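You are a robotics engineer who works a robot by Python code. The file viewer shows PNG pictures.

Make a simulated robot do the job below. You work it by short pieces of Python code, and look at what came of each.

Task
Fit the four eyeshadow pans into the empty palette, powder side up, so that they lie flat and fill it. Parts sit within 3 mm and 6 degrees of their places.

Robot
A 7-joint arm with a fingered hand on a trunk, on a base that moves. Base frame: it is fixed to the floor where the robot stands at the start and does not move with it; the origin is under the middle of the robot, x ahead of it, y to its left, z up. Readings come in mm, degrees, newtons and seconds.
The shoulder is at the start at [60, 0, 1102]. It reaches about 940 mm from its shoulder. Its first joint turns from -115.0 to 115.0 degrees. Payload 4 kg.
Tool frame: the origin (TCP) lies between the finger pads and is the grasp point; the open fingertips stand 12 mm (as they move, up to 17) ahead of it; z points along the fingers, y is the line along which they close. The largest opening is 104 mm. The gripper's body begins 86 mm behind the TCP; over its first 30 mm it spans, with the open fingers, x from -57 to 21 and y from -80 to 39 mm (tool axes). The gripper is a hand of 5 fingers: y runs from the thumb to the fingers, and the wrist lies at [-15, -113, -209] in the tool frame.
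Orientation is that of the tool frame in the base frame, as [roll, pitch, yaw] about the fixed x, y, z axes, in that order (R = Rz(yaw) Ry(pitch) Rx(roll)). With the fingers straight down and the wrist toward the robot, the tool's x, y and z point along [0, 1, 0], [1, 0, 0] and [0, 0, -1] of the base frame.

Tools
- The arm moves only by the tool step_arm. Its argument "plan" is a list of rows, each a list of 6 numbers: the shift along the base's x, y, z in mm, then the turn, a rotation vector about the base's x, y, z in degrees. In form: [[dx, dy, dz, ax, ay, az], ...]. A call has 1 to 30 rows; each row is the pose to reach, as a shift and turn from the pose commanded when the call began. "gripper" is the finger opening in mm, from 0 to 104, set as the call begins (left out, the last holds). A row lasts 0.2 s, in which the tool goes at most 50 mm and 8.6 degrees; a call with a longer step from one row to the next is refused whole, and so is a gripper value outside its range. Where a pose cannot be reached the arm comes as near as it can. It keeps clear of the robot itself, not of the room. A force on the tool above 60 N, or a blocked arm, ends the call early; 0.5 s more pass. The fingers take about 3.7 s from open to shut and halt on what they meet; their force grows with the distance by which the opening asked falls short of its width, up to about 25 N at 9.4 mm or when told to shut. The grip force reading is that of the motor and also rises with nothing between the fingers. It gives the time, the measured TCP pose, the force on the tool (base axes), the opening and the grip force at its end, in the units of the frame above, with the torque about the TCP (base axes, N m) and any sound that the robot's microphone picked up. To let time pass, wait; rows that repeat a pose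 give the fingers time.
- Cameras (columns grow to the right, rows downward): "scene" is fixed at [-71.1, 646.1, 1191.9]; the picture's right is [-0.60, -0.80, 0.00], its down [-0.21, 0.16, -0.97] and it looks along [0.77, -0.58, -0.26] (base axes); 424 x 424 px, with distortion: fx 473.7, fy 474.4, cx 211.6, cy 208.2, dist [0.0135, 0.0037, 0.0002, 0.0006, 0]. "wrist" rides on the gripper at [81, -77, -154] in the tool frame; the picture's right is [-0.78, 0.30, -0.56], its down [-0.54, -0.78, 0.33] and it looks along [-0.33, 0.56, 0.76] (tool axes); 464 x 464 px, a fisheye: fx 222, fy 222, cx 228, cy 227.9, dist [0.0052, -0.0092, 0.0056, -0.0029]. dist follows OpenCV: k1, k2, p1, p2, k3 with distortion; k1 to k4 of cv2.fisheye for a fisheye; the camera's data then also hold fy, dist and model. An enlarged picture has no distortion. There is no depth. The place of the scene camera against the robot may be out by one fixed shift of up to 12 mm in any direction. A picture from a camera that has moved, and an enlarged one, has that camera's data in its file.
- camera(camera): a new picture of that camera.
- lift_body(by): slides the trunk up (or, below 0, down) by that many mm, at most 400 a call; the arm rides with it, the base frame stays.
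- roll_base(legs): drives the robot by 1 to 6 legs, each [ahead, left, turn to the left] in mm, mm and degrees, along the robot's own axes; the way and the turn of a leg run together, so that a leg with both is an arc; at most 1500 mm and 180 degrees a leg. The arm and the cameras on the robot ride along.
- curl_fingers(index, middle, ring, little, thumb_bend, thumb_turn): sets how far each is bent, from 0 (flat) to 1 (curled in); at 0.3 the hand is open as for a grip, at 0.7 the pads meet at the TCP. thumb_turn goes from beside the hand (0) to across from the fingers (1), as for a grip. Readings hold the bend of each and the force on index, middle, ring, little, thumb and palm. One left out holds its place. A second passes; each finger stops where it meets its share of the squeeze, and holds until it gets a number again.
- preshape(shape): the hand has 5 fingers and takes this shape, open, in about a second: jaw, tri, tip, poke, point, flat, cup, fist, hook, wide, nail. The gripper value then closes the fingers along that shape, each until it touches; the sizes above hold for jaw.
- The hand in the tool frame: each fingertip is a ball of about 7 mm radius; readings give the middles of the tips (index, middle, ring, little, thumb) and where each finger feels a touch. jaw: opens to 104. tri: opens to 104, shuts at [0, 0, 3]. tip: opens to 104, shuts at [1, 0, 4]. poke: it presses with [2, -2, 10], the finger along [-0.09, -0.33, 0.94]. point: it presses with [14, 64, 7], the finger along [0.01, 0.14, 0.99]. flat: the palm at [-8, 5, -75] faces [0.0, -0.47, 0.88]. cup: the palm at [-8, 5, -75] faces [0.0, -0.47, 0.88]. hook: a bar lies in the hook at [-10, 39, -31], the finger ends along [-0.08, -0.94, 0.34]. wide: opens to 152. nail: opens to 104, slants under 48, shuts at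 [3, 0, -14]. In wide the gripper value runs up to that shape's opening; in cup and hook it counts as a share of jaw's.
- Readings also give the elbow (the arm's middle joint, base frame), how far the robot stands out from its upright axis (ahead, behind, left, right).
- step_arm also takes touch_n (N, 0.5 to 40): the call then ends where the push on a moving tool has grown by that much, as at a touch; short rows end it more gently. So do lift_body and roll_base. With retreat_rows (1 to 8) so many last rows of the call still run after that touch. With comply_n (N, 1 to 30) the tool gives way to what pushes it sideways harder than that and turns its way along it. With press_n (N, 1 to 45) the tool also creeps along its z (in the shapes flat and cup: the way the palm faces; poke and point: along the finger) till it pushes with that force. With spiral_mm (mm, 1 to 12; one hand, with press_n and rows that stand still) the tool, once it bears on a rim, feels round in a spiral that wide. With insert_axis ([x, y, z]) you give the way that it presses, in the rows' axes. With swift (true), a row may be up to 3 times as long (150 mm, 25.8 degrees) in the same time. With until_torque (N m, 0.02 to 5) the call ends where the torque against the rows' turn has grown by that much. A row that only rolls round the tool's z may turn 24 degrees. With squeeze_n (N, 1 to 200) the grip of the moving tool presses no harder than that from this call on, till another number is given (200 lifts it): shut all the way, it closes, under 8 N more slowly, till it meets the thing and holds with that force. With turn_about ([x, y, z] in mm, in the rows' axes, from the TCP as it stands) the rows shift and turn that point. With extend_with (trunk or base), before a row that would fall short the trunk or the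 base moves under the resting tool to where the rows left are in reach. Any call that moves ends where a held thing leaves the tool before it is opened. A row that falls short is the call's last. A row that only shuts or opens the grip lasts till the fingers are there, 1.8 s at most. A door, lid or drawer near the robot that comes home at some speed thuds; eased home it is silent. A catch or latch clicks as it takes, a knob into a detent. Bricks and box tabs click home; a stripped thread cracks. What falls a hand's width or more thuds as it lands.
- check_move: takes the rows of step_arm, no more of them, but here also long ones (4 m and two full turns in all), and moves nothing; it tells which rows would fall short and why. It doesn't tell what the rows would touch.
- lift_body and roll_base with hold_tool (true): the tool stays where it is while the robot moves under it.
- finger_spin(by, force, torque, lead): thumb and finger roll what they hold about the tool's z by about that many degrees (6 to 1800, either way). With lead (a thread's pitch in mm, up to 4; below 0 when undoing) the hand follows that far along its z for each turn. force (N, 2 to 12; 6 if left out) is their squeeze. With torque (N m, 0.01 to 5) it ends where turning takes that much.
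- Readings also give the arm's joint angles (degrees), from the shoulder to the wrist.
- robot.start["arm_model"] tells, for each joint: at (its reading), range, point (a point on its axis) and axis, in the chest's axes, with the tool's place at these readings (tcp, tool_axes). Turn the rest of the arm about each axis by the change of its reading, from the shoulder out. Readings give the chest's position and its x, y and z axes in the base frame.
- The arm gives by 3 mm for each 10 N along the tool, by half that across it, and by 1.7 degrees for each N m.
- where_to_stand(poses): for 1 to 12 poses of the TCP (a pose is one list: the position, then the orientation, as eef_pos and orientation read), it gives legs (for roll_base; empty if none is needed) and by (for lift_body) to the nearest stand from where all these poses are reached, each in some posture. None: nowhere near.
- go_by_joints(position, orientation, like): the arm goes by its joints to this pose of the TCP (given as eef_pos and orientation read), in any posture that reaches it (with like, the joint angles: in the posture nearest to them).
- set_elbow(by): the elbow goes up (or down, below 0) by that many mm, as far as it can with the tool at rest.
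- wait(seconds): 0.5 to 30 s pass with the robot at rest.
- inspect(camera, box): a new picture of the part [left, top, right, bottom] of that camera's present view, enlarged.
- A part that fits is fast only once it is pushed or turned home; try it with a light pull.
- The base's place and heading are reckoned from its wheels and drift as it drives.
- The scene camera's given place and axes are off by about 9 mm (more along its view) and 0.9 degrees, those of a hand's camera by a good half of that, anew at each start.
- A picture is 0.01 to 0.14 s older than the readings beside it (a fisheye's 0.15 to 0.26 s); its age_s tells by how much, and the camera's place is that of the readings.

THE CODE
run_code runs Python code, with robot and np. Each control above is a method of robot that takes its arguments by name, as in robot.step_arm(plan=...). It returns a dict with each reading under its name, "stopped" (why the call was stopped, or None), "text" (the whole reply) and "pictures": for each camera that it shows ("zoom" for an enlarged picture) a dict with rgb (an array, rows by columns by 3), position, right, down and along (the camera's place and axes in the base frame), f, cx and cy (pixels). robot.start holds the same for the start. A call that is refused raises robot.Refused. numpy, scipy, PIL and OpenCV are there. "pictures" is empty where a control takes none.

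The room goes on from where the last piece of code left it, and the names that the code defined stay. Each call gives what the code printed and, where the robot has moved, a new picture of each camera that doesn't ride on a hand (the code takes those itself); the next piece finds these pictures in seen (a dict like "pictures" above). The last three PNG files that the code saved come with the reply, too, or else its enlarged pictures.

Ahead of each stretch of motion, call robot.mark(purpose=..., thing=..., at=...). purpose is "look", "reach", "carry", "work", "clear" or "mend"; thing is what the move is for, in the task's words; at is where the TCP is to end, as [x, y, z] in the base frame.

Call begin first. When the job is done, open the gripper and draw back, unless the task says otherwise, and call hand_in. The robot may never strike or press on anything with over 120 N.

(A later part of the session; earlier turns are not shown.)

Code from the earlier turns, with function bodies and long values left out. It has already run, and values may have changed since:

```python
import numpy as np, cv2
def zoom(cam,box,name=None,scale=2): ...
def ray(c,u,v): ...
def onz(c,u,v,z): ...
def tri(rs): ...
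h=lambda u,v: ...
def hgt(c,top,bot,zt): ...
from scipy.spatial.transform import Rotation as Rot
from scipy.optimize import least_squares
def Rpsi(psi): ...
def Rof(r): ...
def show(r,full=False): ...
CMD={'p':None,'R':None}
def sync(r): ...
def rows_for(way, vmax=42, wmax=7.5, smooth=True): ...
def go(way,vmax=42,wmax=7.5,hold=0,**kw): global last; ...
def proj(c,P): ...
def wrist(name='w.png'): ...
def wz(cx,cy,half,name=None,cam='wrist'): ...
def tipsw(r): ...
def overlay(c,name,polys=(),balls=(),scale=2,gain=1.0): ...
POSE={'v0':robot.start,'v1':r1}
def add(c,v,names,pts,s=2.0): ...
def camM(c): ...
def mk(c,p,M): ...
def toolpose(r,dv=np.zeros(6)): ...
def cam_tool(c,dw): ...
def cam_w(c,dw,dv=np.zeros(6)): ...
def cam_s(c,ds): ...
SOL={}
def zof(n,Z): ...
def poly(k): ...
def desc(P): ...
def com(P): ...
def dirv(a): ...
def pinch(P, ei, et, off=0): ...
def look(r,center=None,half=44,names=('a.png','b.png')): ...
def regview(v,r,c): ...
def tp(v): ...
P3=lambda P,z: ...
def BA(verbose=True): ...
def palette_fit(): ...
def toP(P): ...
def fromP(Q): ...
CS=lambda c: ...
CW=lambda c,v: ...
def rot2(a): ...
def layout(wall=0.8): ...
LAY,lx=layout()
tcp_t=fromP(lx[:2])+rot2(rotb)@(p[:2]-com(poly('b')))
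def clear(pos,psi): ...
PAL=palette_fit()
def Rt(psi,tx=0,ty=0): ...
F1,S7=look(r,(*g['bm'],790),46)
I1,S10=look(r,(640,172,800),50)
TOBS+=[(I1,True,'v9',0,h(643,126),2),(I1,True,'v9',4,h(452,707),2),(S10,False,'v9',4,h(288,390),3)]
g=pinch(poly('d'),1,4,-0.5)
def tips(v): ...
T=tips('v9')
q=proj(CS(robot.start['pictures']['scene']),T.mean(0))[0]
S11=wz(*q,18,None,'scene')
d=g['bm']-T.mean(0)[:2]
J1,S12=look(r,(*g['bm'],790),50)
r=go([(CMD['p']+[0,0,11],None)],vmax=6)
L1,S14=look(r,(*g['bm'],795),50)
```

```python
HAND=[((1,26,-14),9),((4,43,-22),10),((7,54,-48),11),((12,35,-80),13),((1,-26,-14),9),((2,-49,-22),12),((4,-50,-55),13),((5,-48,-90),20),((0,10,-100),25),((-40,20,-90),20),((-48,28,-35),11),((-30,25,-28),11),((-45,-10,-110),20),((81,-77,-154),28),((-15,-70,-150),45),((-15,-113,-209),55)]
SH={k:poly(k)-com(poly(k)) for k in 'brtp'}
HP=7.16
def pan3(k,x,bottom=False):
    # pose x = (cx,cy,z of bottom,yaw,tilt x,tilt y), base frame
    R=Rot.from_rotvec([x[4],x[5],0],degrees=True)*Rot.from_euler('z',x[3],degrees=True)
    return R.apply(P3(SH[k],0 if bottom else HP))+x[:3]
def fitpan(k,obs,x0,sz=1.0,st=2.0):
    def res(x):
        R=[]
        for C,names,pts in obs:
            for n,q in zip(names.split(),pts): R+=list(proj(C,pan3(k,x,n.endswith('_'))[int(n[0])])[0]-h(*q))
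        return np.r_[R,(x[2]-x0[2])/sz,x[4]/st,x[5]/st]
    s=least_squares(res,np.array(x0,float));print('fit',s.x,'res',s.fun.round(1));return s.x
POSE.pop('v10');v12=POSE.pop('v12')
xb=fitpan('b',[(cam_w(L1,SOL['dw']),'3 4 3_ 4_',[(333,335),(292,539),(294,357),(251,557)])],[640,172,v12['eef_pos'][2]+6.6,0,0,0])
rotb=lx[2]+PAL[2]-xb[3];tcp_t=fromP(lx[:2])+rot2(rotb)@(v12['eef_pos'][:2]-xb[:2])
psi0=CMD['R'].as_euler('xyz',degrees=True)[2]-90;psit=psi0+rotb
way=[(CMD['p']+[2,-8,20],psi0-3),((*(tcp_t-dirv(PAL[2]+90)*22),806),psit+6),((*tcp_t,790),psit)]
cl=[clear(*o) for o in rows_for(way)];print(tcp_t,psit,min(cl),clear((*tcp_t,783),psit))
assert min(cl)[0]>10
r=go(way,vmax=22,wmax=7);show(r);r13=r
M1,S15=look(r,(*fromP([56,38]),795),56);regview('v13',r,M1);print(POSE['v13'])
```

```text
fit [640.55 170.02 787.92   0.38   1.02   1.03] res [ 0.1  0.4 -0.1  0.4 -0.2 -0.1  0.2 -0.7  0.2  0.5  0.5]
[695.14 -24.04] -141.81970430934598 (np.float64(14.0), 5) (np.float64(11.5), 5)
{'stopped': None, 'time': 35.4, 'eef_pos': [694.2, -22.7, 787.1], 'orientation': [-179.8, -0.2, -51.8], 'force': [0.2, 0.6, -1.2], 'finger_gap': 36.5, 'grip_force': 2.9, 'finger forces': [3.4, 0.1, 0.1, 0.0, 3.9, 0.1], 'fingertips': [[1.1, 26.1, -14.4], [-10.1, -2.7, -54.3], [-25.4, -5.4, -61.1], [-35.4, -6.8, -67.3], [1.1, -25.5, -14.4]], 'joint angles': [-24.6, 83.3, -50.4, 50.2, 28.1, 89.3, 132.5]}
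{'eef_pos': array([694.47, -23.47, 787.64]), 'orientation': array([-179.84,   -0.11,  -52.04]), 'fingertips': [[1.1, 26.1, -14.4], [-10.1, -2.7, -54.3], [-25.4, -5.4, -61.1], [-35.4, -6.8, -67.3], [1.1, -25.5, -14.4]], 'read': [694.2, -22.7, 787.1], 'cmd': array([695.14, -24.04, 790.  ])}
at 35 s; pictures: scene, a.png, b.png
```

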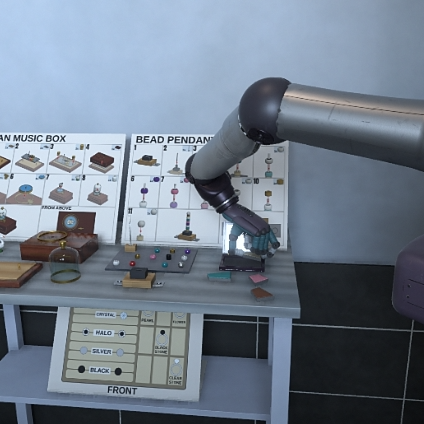

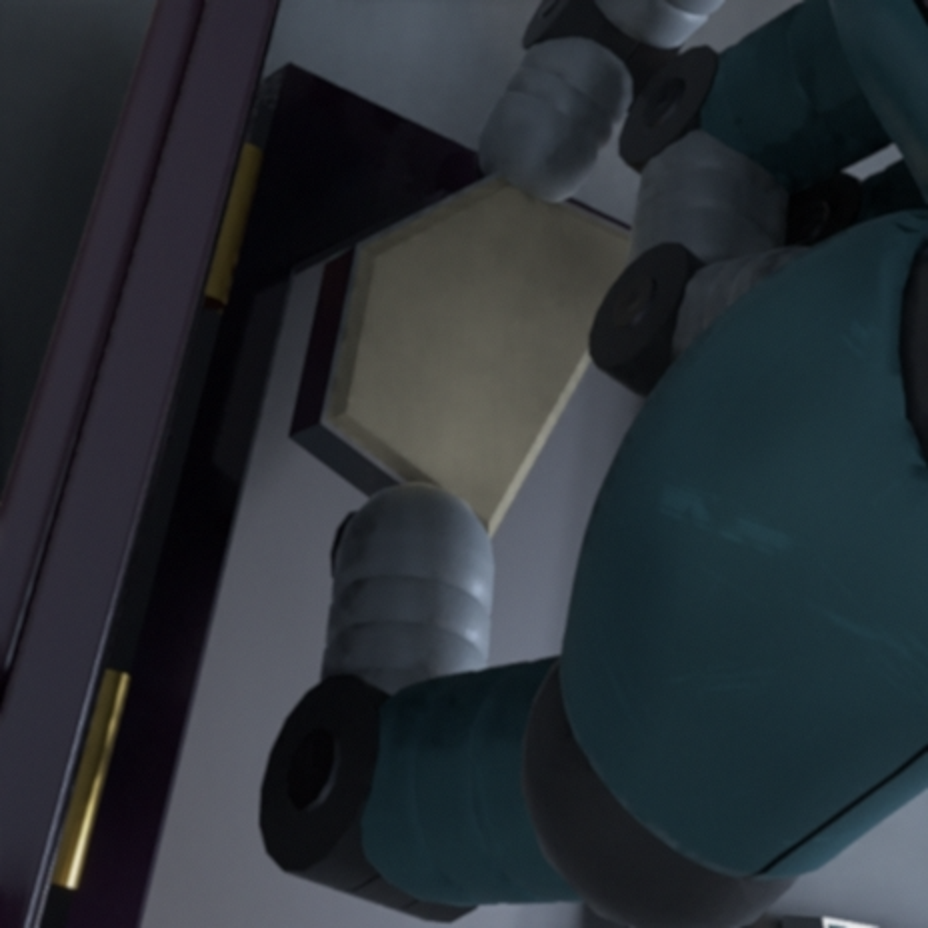

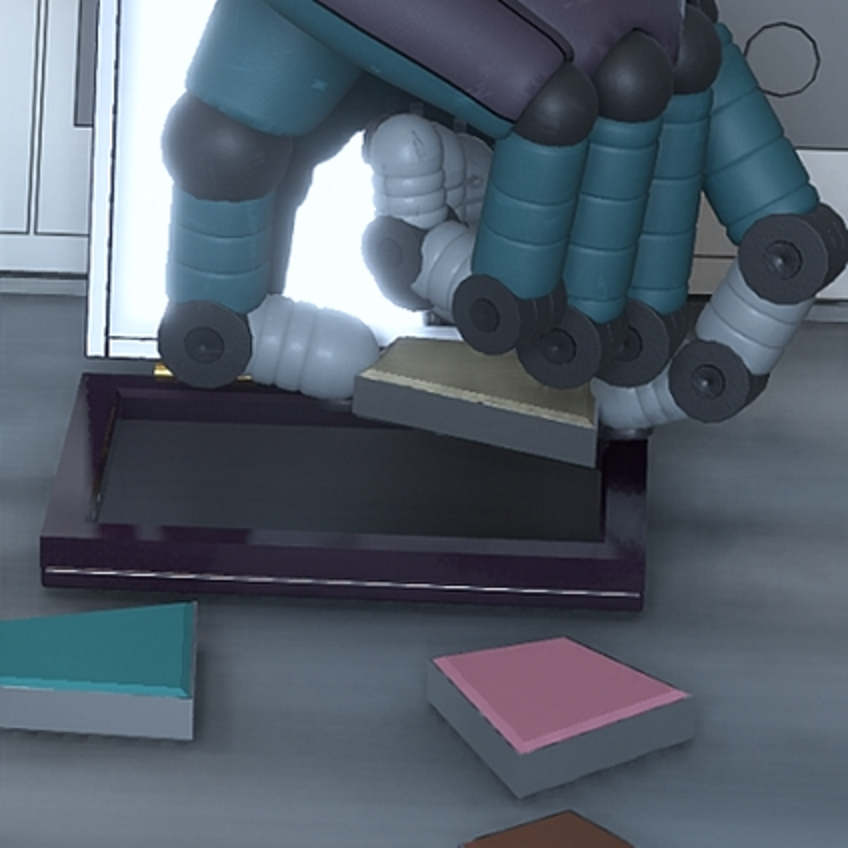

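```python
def palpolys():
    W,H,c,b=PAL[3:];Z=SOL['Z'];I=fromP([[0,0],[W,0],[W,H-c],[W-c,H],[0,H]]);O=fromP([[-b,-b],[W+b,-b],[W+b,H+b],[-b,H+b]])
    return [P3(I,Z[0]+Z[2]),P3(O,Z[0]+Z[2])]
def gam(c,g=0.55): d=dict(c);d['rgb']=(255*(c['rgb']/255.)**g).astype(np.uint8);return d
overlay(gam(cam_w(M1,SOL['dw'])),'a.png',palpolys());overlay(gam(M1),'b.png');overlay(gam(CS(S15)),'c.png',palpolys())
print(proj(cam_w(M1,SOL['dw']),np.r_[palpolys()[0],palpolys()[1]])*2+.5)
```

```text
[[ 648.11 1068.  ]
 [ 719.9   316.14]
 [ 438.68  186.23]
 [ 294.11  260.94]
 [ 128.66  960.94]
 [ 693.49 1158.69]
 [ 765.01  284.7 ]
 [ 284.12   54.03]
 [  30.74 1039.94]]
at 35 s; pictures: a.png, b.png, c.png
```

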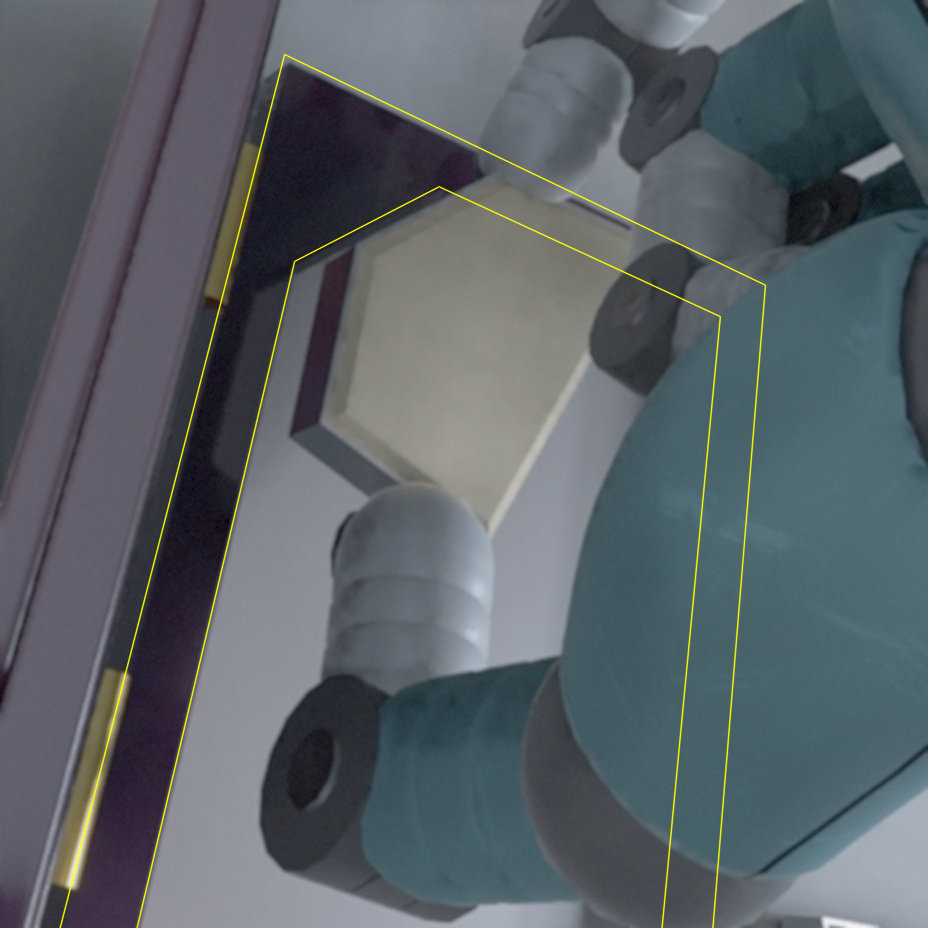

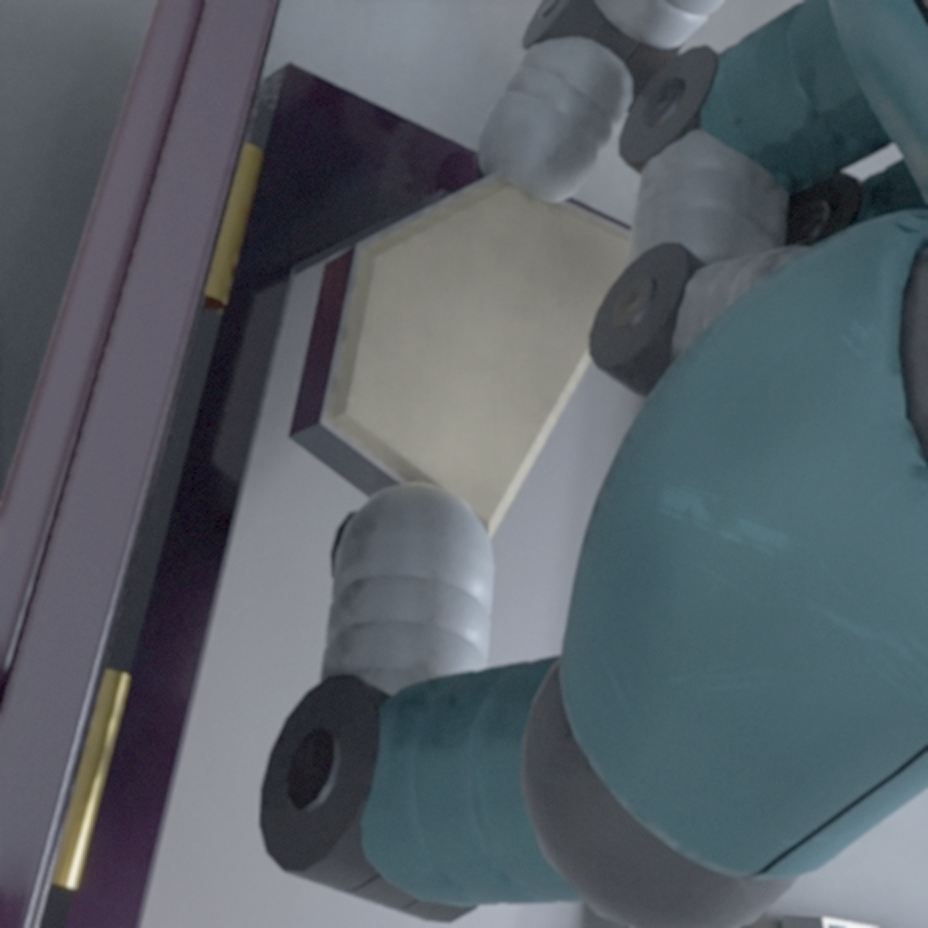

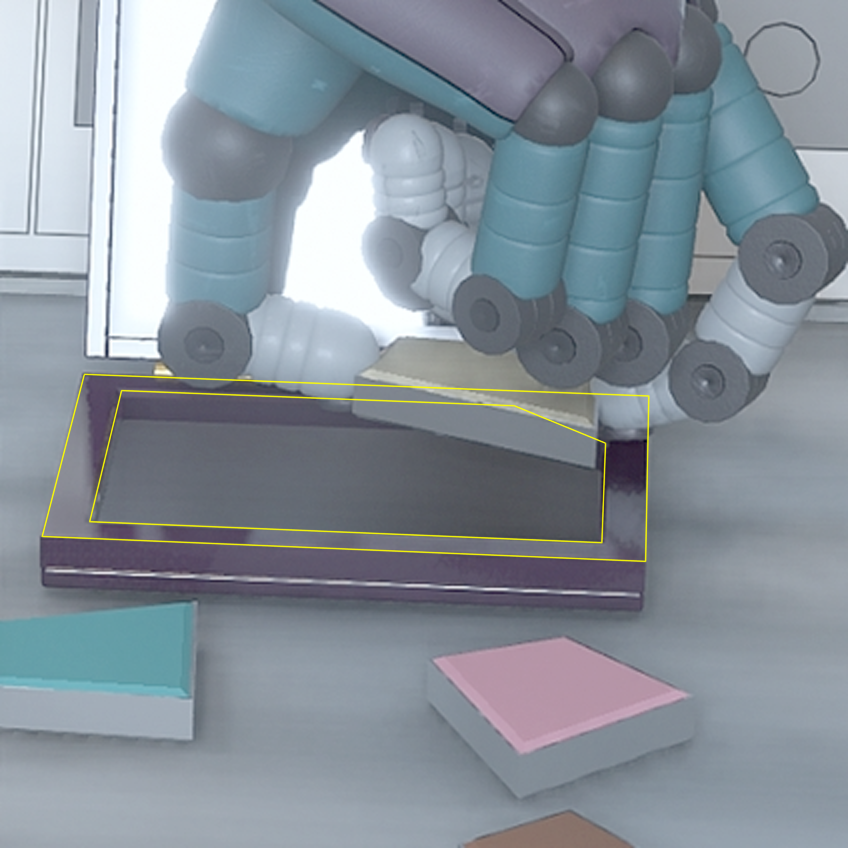

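```python
def fitview(c,pts=(),lines=()):
    # pts: (P3d,px); lines: (Pa,Pb,px)
    def res(dv):
        C=cam_w(c,SOL['dw'],dv);R=[]
        for P,q in pts: R+=list(proj(C,P)[0]-h(*q))
        for A,B,q in lines:
            a,b=proj(C,np.array([A,B]));e=(b-a)/np.linalg.norm(b-a);R.append((np.array(h(*q))-a)@[e[1],-e[0]])
        return np.r_[R,dv/[1,1,.8,.12,.12,.2]]
    s=least_squares(res,np.zeros(6));print('dv',s.x,'res',s.fun[:-6].round(1));return cam_w(c,SOL['dw'],s.x),s.x
I,O=palpolys()
Cm,dvm=fitview(M1,[(O[2],(290,63)),(I[3],(292,271))],[(I[3],I[4],(139,927)),(I[3],I[4],(232,520)),(O[1],O[2],(475,150)),(O[1],O[2],(628,224))])
x0=[*fromP(lx[:2]),794.3,lx[2]+PAL[2],0,0]
xb=fitpan('b',[(Cm,'3 4 3_ 4_',[(356,243),(321,422),(325,264),(288,435)]),(CS(S15),'0 0_ 1 1_',[(355,375),(353,414),(597,428),(596,469)])],x0,1.5,3)
def rep(k,x):
    B=pan3(k,x,True);print('bottom uv',toP(B).round(1).tolist(),'over rim',B[:,2]-SOL['Z'][0]-SOL['Z'][2],'\ntarget',LAY[k].round(1).tolist(),'yaw err',(x[3]-PAL[2]-lx['brtp'.index(k)*3+2]+180)%360-180,'PAL',PAL[3:6])
rep('b',xb)
overlay(gam(Cm),'a.png',palpolys()+[pan3('b',xb),pan3('b',xb,True)])
```

```text
dv [-0.37 -0.85 -0.02  0.03 -0.05  0.11] res [-2.3 -0.9  1.5 -1.1  0.3 -1.6 -1.  -0.7]
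fit [693.47 -25.83 795.52 -70.33   1.53  -1.03] res [ 1.6  1.2 -0.4 -0.1 -0.1 -0.  -1.5  0.5  1.1 -0.4  1.1 -0.4  0.5  0.4
 -0.2 -0.3  0.8  0.5 -0.3]
bottom uv [[42.5, 39.2], [84.1, 21.0], [85.0, 44.1], [69.0, 60.2], [49.4, 60.6]] over rim [5.95 4.72 4.57 5.   5.62] 
target [[42.4, 38.9], [84.5, 21.5], [84.8, 44.7], [68.5, 60.5], [48.9, 60.4]] yaw err -1.1658196600055248 PAL [85.51 61.26 16.2 ]
at 35 s; pictures: a.png
```

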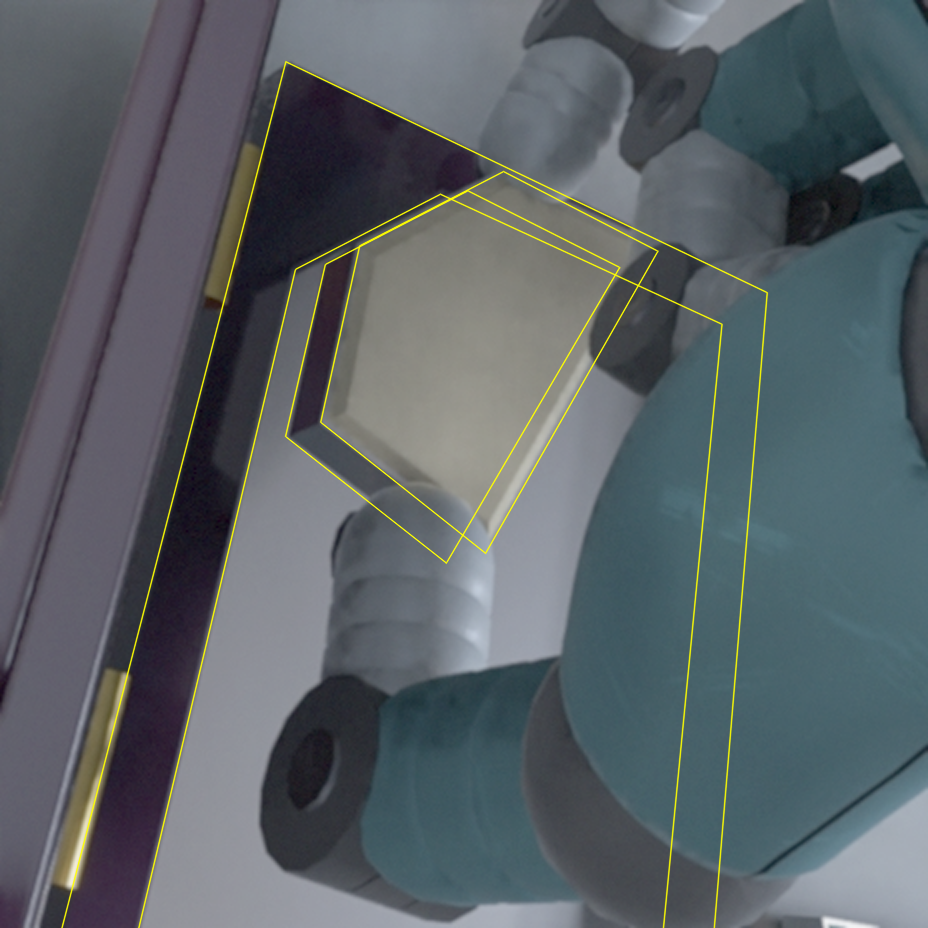

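```python
def adjust(pivot,tcp,dyaw=0,duv=(0,0),dz=0,tx=0,ty=0):
    Rd=Rot.from_euler('z',dyaw,degrees=True)*Rot.from_rotvec(CMD['R'].apply([tx,ty,0]),degrees=True)
    new=np.array(pivot)+Rd.apply(np.array(tcp)-pivot)+np.r_[rot2(PAL[2])@np.array(duv,float),dz]
    return CMD['p']+new-tcp,Rd*CMD['R']
tcp=POSE['v13']['eef_pos']+dvm[:3]
pn,Rn=adjust(xb[:3],tcp,0.9,(-0.25,-0.2),-3.6-1.2,-3)
r=go([(pn,Rn)],vmax=2.5,wmax=2);show(r);r14=r
N1,S16=look(r,(*fromP([56,38]),793),50);regview('v14',r,N1);print(POSE['v14']);overlay(gam(N1),'a.png')
```

```text
{'stopped': None, 'time': 36.3, 'eef_pos': [693.7, -21.1, 784.6], 'orientation': [177.3, -0.1, -50.8], 'force': [0.3, -0.4, 0.2], 'finger_gap': 36.5, 'grip_force': 2.8, 'finger forces': [3.5, 0.0, 0.0, 0.0, 3.8, 0.0], 'fingertips': [[1.1, 26.1, -14.4], [-10.1, -2.7, -54.3], [-25.4, -5.4, -61.1], [-35.4, -6.8, -67.3], [1.1, -25.5, -14.4]], 'joint angles': [-24.2, 85.3, -50.6, 46.9, 26.7, 92.1, 133.0]}
{'eef_pos': array([694.57, -22.4 , 782.71]), 'orientation': array([177.17,  -0.13, -51.04]), 'fingertips': [[1.1, 26.1, -14.4], [-10.1, -2.7, -54.3], [-25.4, -5.4, -61.1], [-35.4, -6.8, -67.3], [1.1, -25.5, -14.4]], 'read': [693.7, -21.1, 784.6], 'cmd': array([694.82, -23.97, 785.14])}
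at 36 s; pictures: scene, b.png, a.png
```

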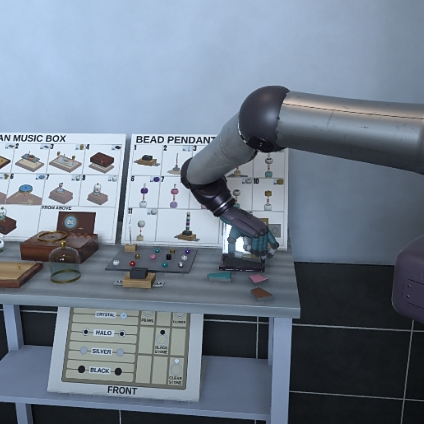

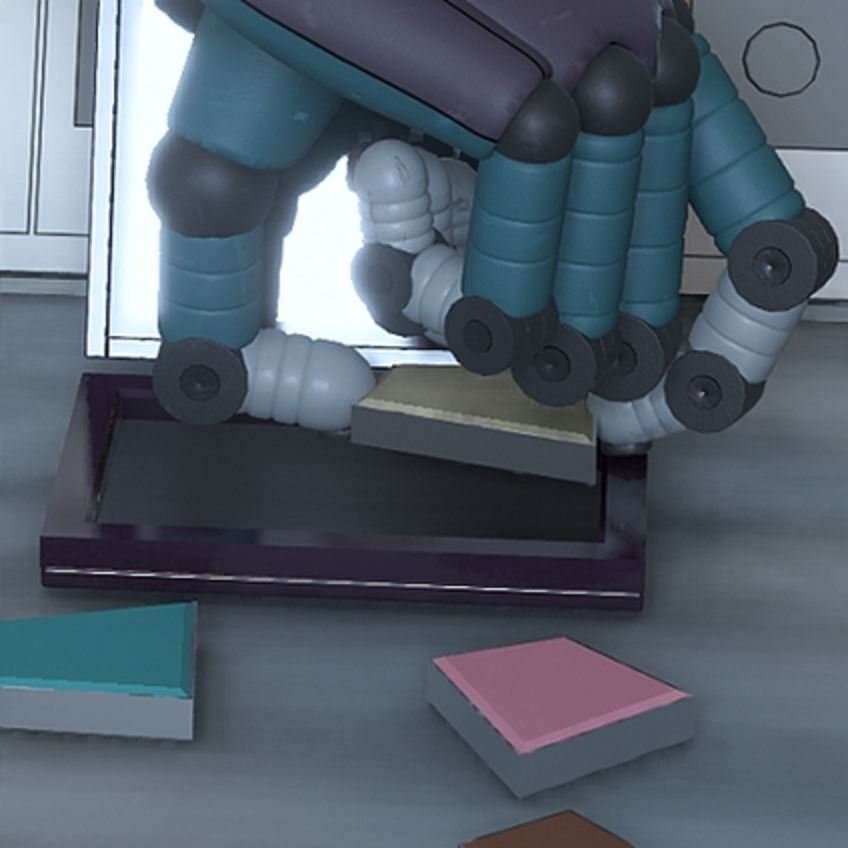

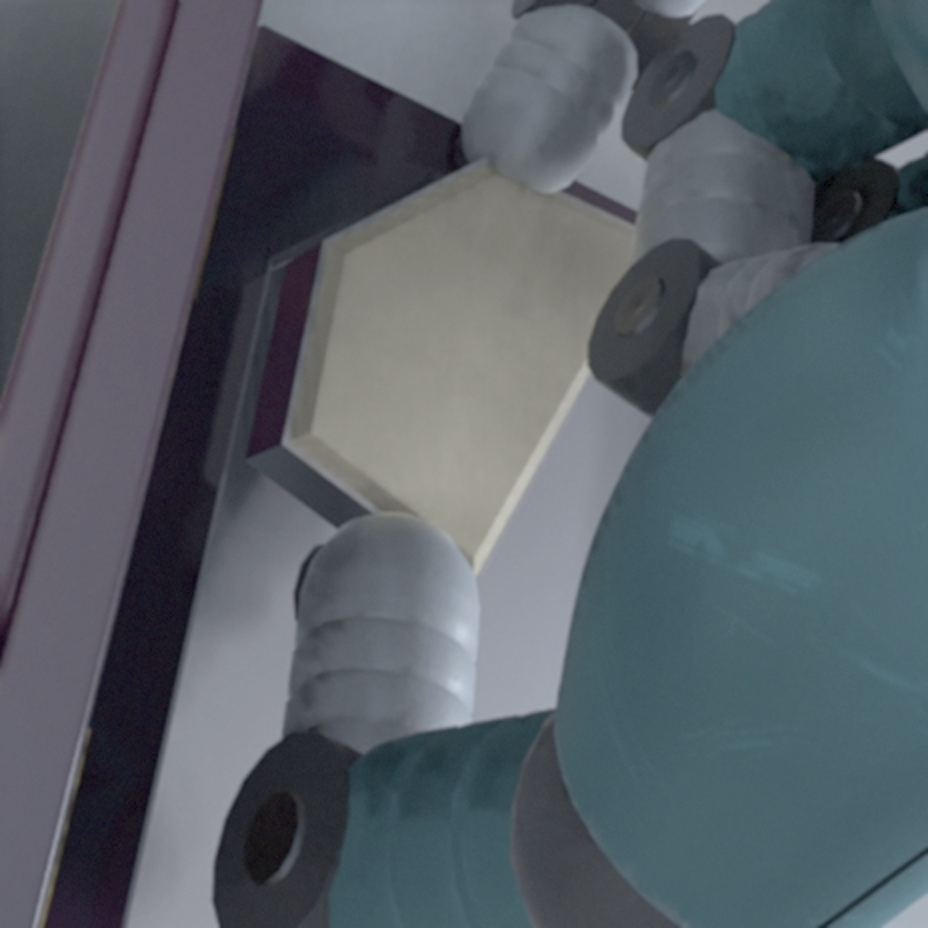

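```python
Cn,dvn=fitview(N1,[(I[3],(268,268))],[(I[3],I[4],(124,927)),(I[3],I[4],(205,560)),(O[1],O[2],(460,123)),(O[1],O[2],(265,27)),(O[1],O[2],(634,210))])
xb2=fitpan('b',[(Cn,'3 4 3_ 4_',[(323,240),(281,443),(286,264),(246,458)]),(CS(S16),'0 0_ 1 1_',[(353,404),(352,444),(595,445),(595,486)])],xb-[0,0,4,0,0,0],2,3)
rep('b',xb2)
```

```text
dv [-2.19 -2.43 -0.38  0.02 -0.09 -0.23] res [ 1.3 -3.4 -0.2  0.  -1.4 -0.7 -1.5]
fit [693.03 -25.74 791.42 -70.6    0.16   1.2 ] res [ 2.   1.2 -0.4  0.1  1.   0.1 -2.9  1.1  1.5 -0.9  1.9 -1.4  0.8  0.6
  0.5  0.1 -0.   0.1  0.4]
bottom uv [[42.7, 38.9], [84.3, 20.5], [85.2, 43.6], [69.3, 59.8], [49.7, 60.3]] over rim [0.88 1.71 1.33 0.85 0.6 ] 
target [[42.4, 38.9], [84.5, 21.5], [84.8, 44.7], [68.5, 60.5], [48.9, 60.4]] yaw err -1.4331120542169629 PAL [85.51 61.26 16.2 ]
at 36 s; pictures: none, as the robot has not moved
```

```python
pn,Rn=adjust(xb2[:3],POSE['v14']['eef_pos']+dvn[:3],0.6,(-0.3,0.1),-1.2)
r=go([(pn,Rn)]);show(r)
robot.mark(purpose='clear',thing='beige eyeshadow pan',at=[float(v) for v in pn])
r=go([(CMD['p'],None)],gripper=46);show(r);r15=r
O1,S17=look(r,(*fromP([56,38]),793),50);regview('v15',r,O1);print(POSE['v15']);overlay(gam(O1),'a.png')
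```

```text
{'stopped': None, 'time': 37.0, 'eef_pos': [694.0, -21.2, 784.1], 'orientation': [177.0, -0.1, -50.3], 'force': [-0.3, -0.7, 0.1], 'finger_gap': 36.6, 'grip_force': 3.3, 'finger forces': [4.9, 0.1, 0.1, 0.1, 3.9, 0.0], 'fingertips': [[1.1, 26.1, -14.4], [-10.1, -2.7, -54.3], [-25.4, -5.4, -61.1], [-35.4, -6.8, -67.3], [1.1, -25.5, -14.4]], 'joint angles': [-24.2, 85.4, -50.7, 46.8, 26.5, 92.0, 132.7]}
{'stopped': None, 'time': 37.9, 'eef_pos': [693.8, -20.8, 781.7], 'orientation': [177.0, -0.1, -50.3], 'force': [-0.4, -0.1, 0.7], 'finger_gap': 45.8, 'grip_force': 0.0, 'finger forces': [0.7, 0.0, 0.0, 0.0, 0.0, 0.1], 'fingertips': [[1.1, 30.2, -14.6], [-10.1, -2.7, -54.3], [-25.4, -5.4, -61.1], [-35.4, -6.8, -67.3], [0.4, -30.5, -14.3]], 'joint angles': [-24.2, 85.4, -50.7, 46.8, 26.5, 92.0, 132.7]}
{'eef_pos': array([694.13, -22.54, 783.07]), 'orientation': array([177.14,  -0.18, -50.56]), 'fingertips': [[1.1, 30.2, -14.6], [-10.1, -2.7, -54.3], [-25.4, -5.4, -61.1], [-35.4, -6.8, -67.3], [0.4, -30.5, -14.3]], 'read': [693.8, -20.8, 781.7], 'cmd': array([695.09, -23.83, 783.94])}
at 38 s; pictures: scene, b.png, a.png
```

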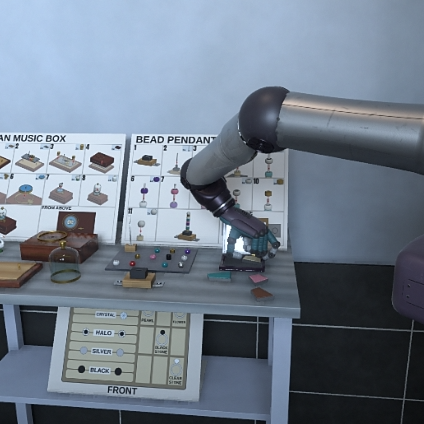

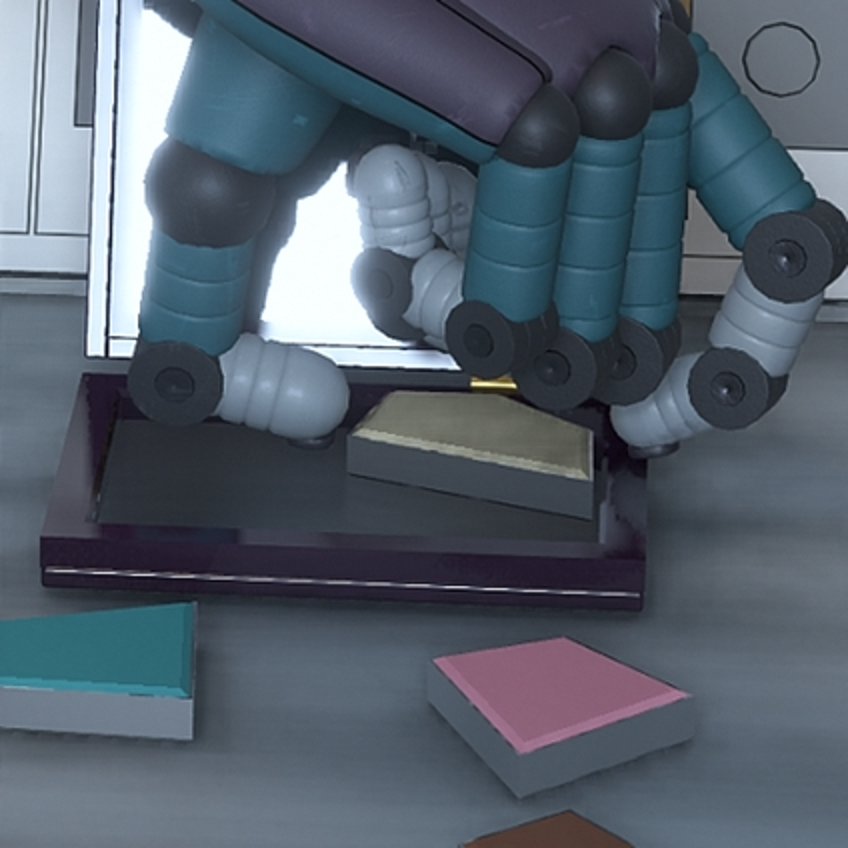

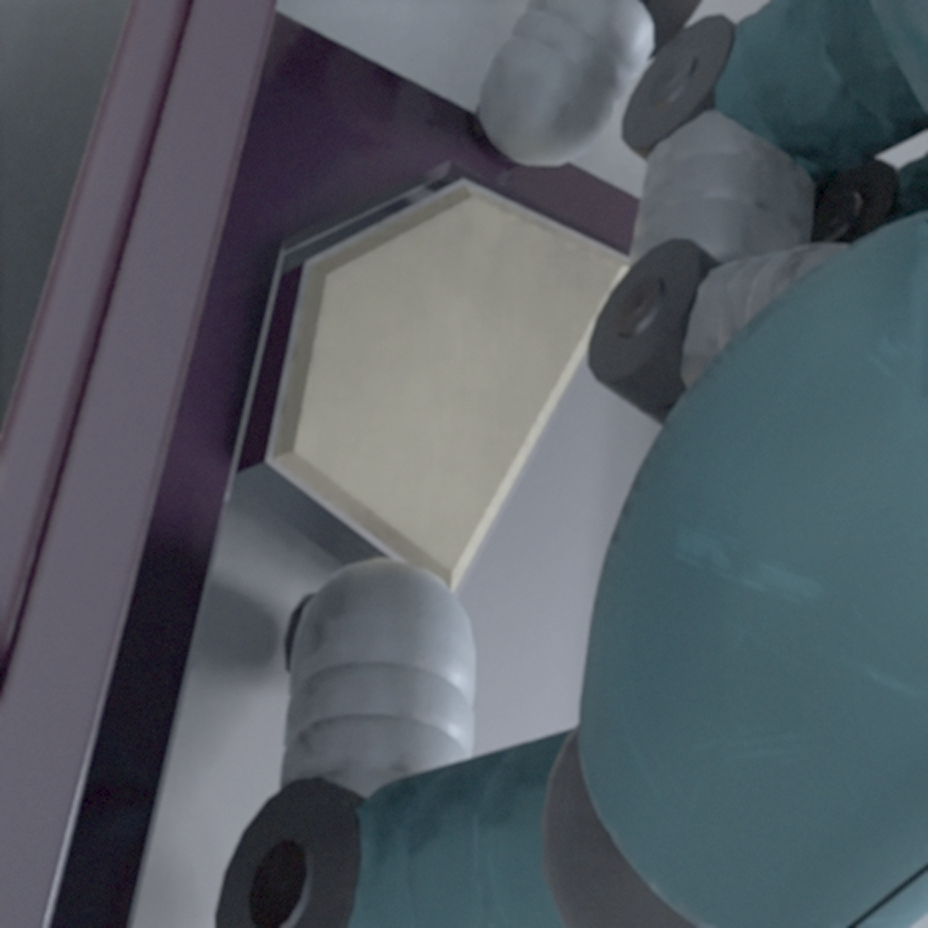

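```python
Co,dvo=fitview(O1,[(I[3],(280,245)),(I[2],(449,161))],[(I[3],I[4],(131,927)),(I[3],I[4],(226,498)),(O[1],O[2],(476,113)),(O[1],O[2],(277,12)),(O[1],O[2],(638,198))])
xb3=fitpan('b',[(Co,'0 1 2 3 4',[(453,593),(633,261),(463,177),(304,263),(266,461)]),(CS(S17),'0 0_ 1 1_',[(348,436),(347,474),(592,479),(592,519)])],np.r_[xb2[:2],785.2,xb2[3],0,0],.5,.5)
rep('b',xb3);overlay(gam(Co),'a.png',palpolys()+[pan3('b',xb3)])
```

```text
dv [ 0.29 -1.25 -0.94 -0.01 -0.02 -0.22] res [ 1.9 -1.5 -1.5  1.4  0.6 -0.1 -0.6  0.1  0. ]
fit [693.88 -24.57 785.48 -68.09   0.37   0.03] res [-0.3  4.1  1.  -0.9 -0.7 -1.3  0.  -0.9 -0.1 -0.8  0.3 -0.5  0.4 -0.1
  0.7  1.   0.1  0.8  0.6  0.7  0.1]
bottom uv [[41.5, 37.7], [83.8, 21.2], [83.7, 44.3], [67.1, 59.8], [47.5, 59.4]] over rim [-4.72 -4.83 -4.94 -4.94 -4.85] 
target [[42.4, 38.9], [84.5, 21.5], [84.8, 44.7], [68.5, 60.5], [48.9, 60.4]] yaw err 1.0691063369573044 PAL [85.51 61.26 16.2 ]
at 38 s; pictures: a.png
```

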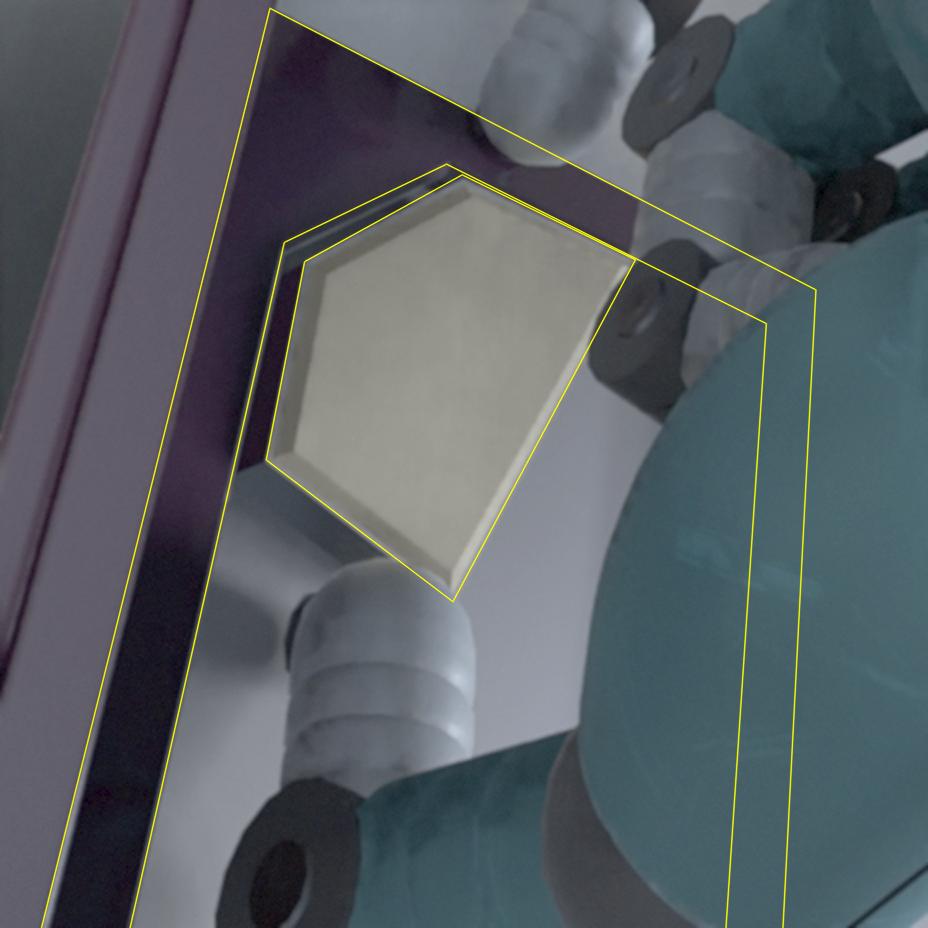

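```python
p,M=toolpose(POSE['v15'],dvo);th=p+M@np.array(r15['fingertips'][4]);tu=toP(th);print(tu,th[2])
base=CMD['p'].copy()
def at(uv,dz): return base+np.r_[rot2(PAL[2])@(np.array(uv)-tu),dz]
robot.mark(purpose='work',thing='beige eyeshadow pan',at=[float(v) for v in at((55.3,27.1),.5)])
r=go([(at(tu+[0,-3],1.2),None),(at((32.5,31),1.2),None),(at((42,23),1.2),None),(at((50.5,22.3),.6),None)],vmax=9);show(r)
r=go([(at((55.3,26.9),.6),None)],vmax=2.2,touch_n=3);show(r);r16=r
Q1,S18=look(r,(*fromP([56,38]),793),50);regview('v16',r,Q1);print(POSE['v16']);overlay(gam(Q1),'a.png');overlay(gam(CS(S18)),'b.png',palpolys())
```

```text
[32.45 46.8 ] 794.8975177241804
{'stopped': None, 'time': 39.5, 'eef_pos': [664.5, -20.8, 782.4], 'orientation': [177.3, 0.1, -50.3], 'force': [-0.3, -0.9, 0.4], 'finger_gap': 46.2, 'grip_force': 0.0, 'finger forces': [0.0, 0.0, 0.0, 0.0, 0.0, 0.0], 'fingertips': [[1.1, 30.2, -14.6], [-9.4, -3.4, -48.4], [-25.0, -7.4, -54.3], [-36.9, -6.8, -63.6], [0.9, -31.2, -14.9]], 'joint angles': [-28.8, 82.1, -50.4, 58.0, 26.5, 86.5, 131.0]}
{'stopped': None, 'time': 40.9, 'eef_pos': [663.1, -27.1, 783.5], 'orientation': [177.2, 0.0, -50.3], 'force': [-0.3, 2.0, 0.7], 'finger_gap': 46.2, 'grip_force': 0.0, 'finger forces': [0.0, 0.1, 0.0, 0.1, 0.5, 0.1], 'fingertips': [[1.1, 30.2, -14.6], [-8.7, -4.0, -47.5], [-25.0, -7.4, -54.3], [-35.4, -8.1, -61.9], [0.9, -31.2, -14.9]], 'joint angles': [-28.3, 82.1, -50.5, 58.1, 26.3, 86.3, 130.5]}
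{'eef_pos': array([664.06, -26.12, 783.25]), 'orientation': array([177.15,  -0.19, -50.62]), 'fingertips': [[1.1, 30.2, -14.6], [-8.7, -4.0, -47.5], [-25.0, -7.4, -54.3], [-35.4, -8.1, -61.9], [0.9, -31.2, -14.9]], 'read': [663.1, -27.1, 783.5], 'cmd': array([664.94, -26.89, 784.54])}
at 41 s; pictures: scene, a.png, b.png
```

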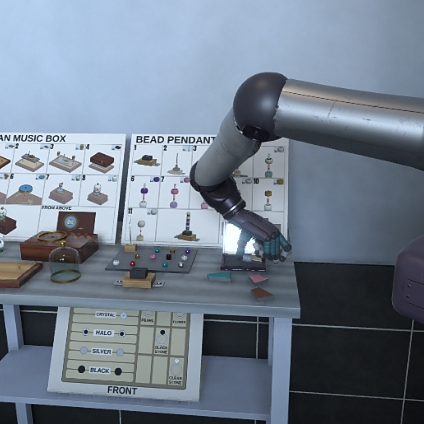

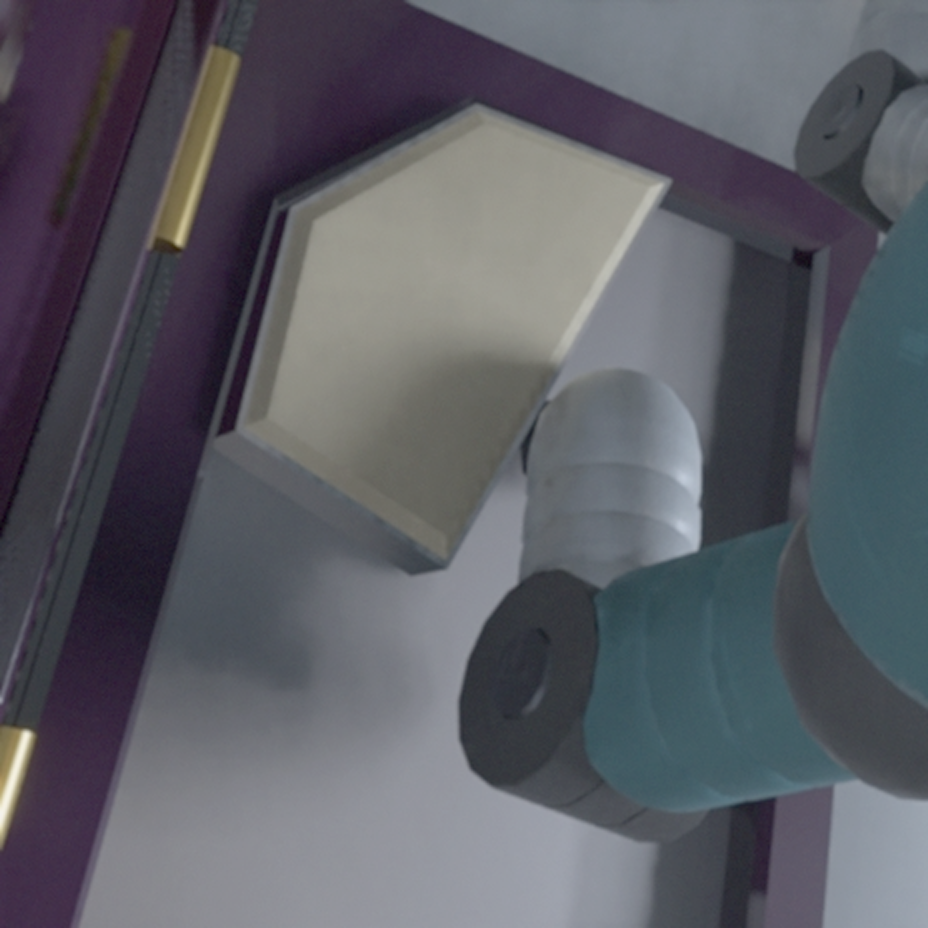

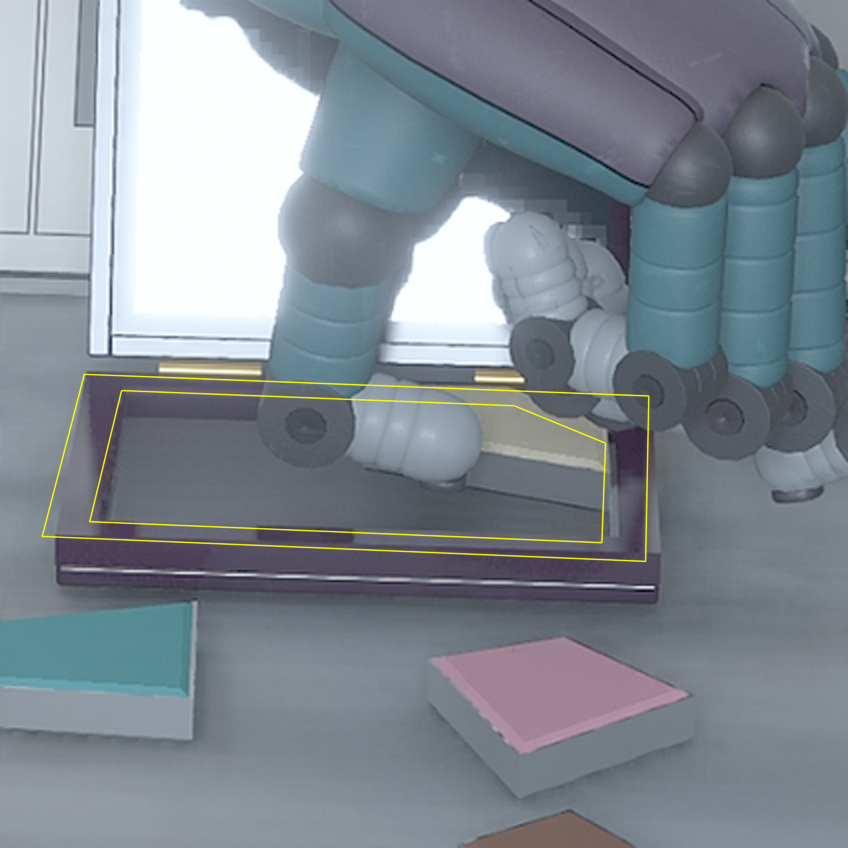

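```python
Wn=wrist(None);Cw=cam_w(Wn,SOL['dw'])
Q2=wz(*proj(Cw,[*fromP([72,45]),790])[0],38);Q3=wz(*proj(Cw,[*fromP([18,36]),790])[0],56)
overlay(gam(Q2),'a.png');overlay(gam(Q3),'b.png');overlay(gam(S18),'c.png')
```

```text
at 41 s; pictures: a.png, b.png, c.png
```

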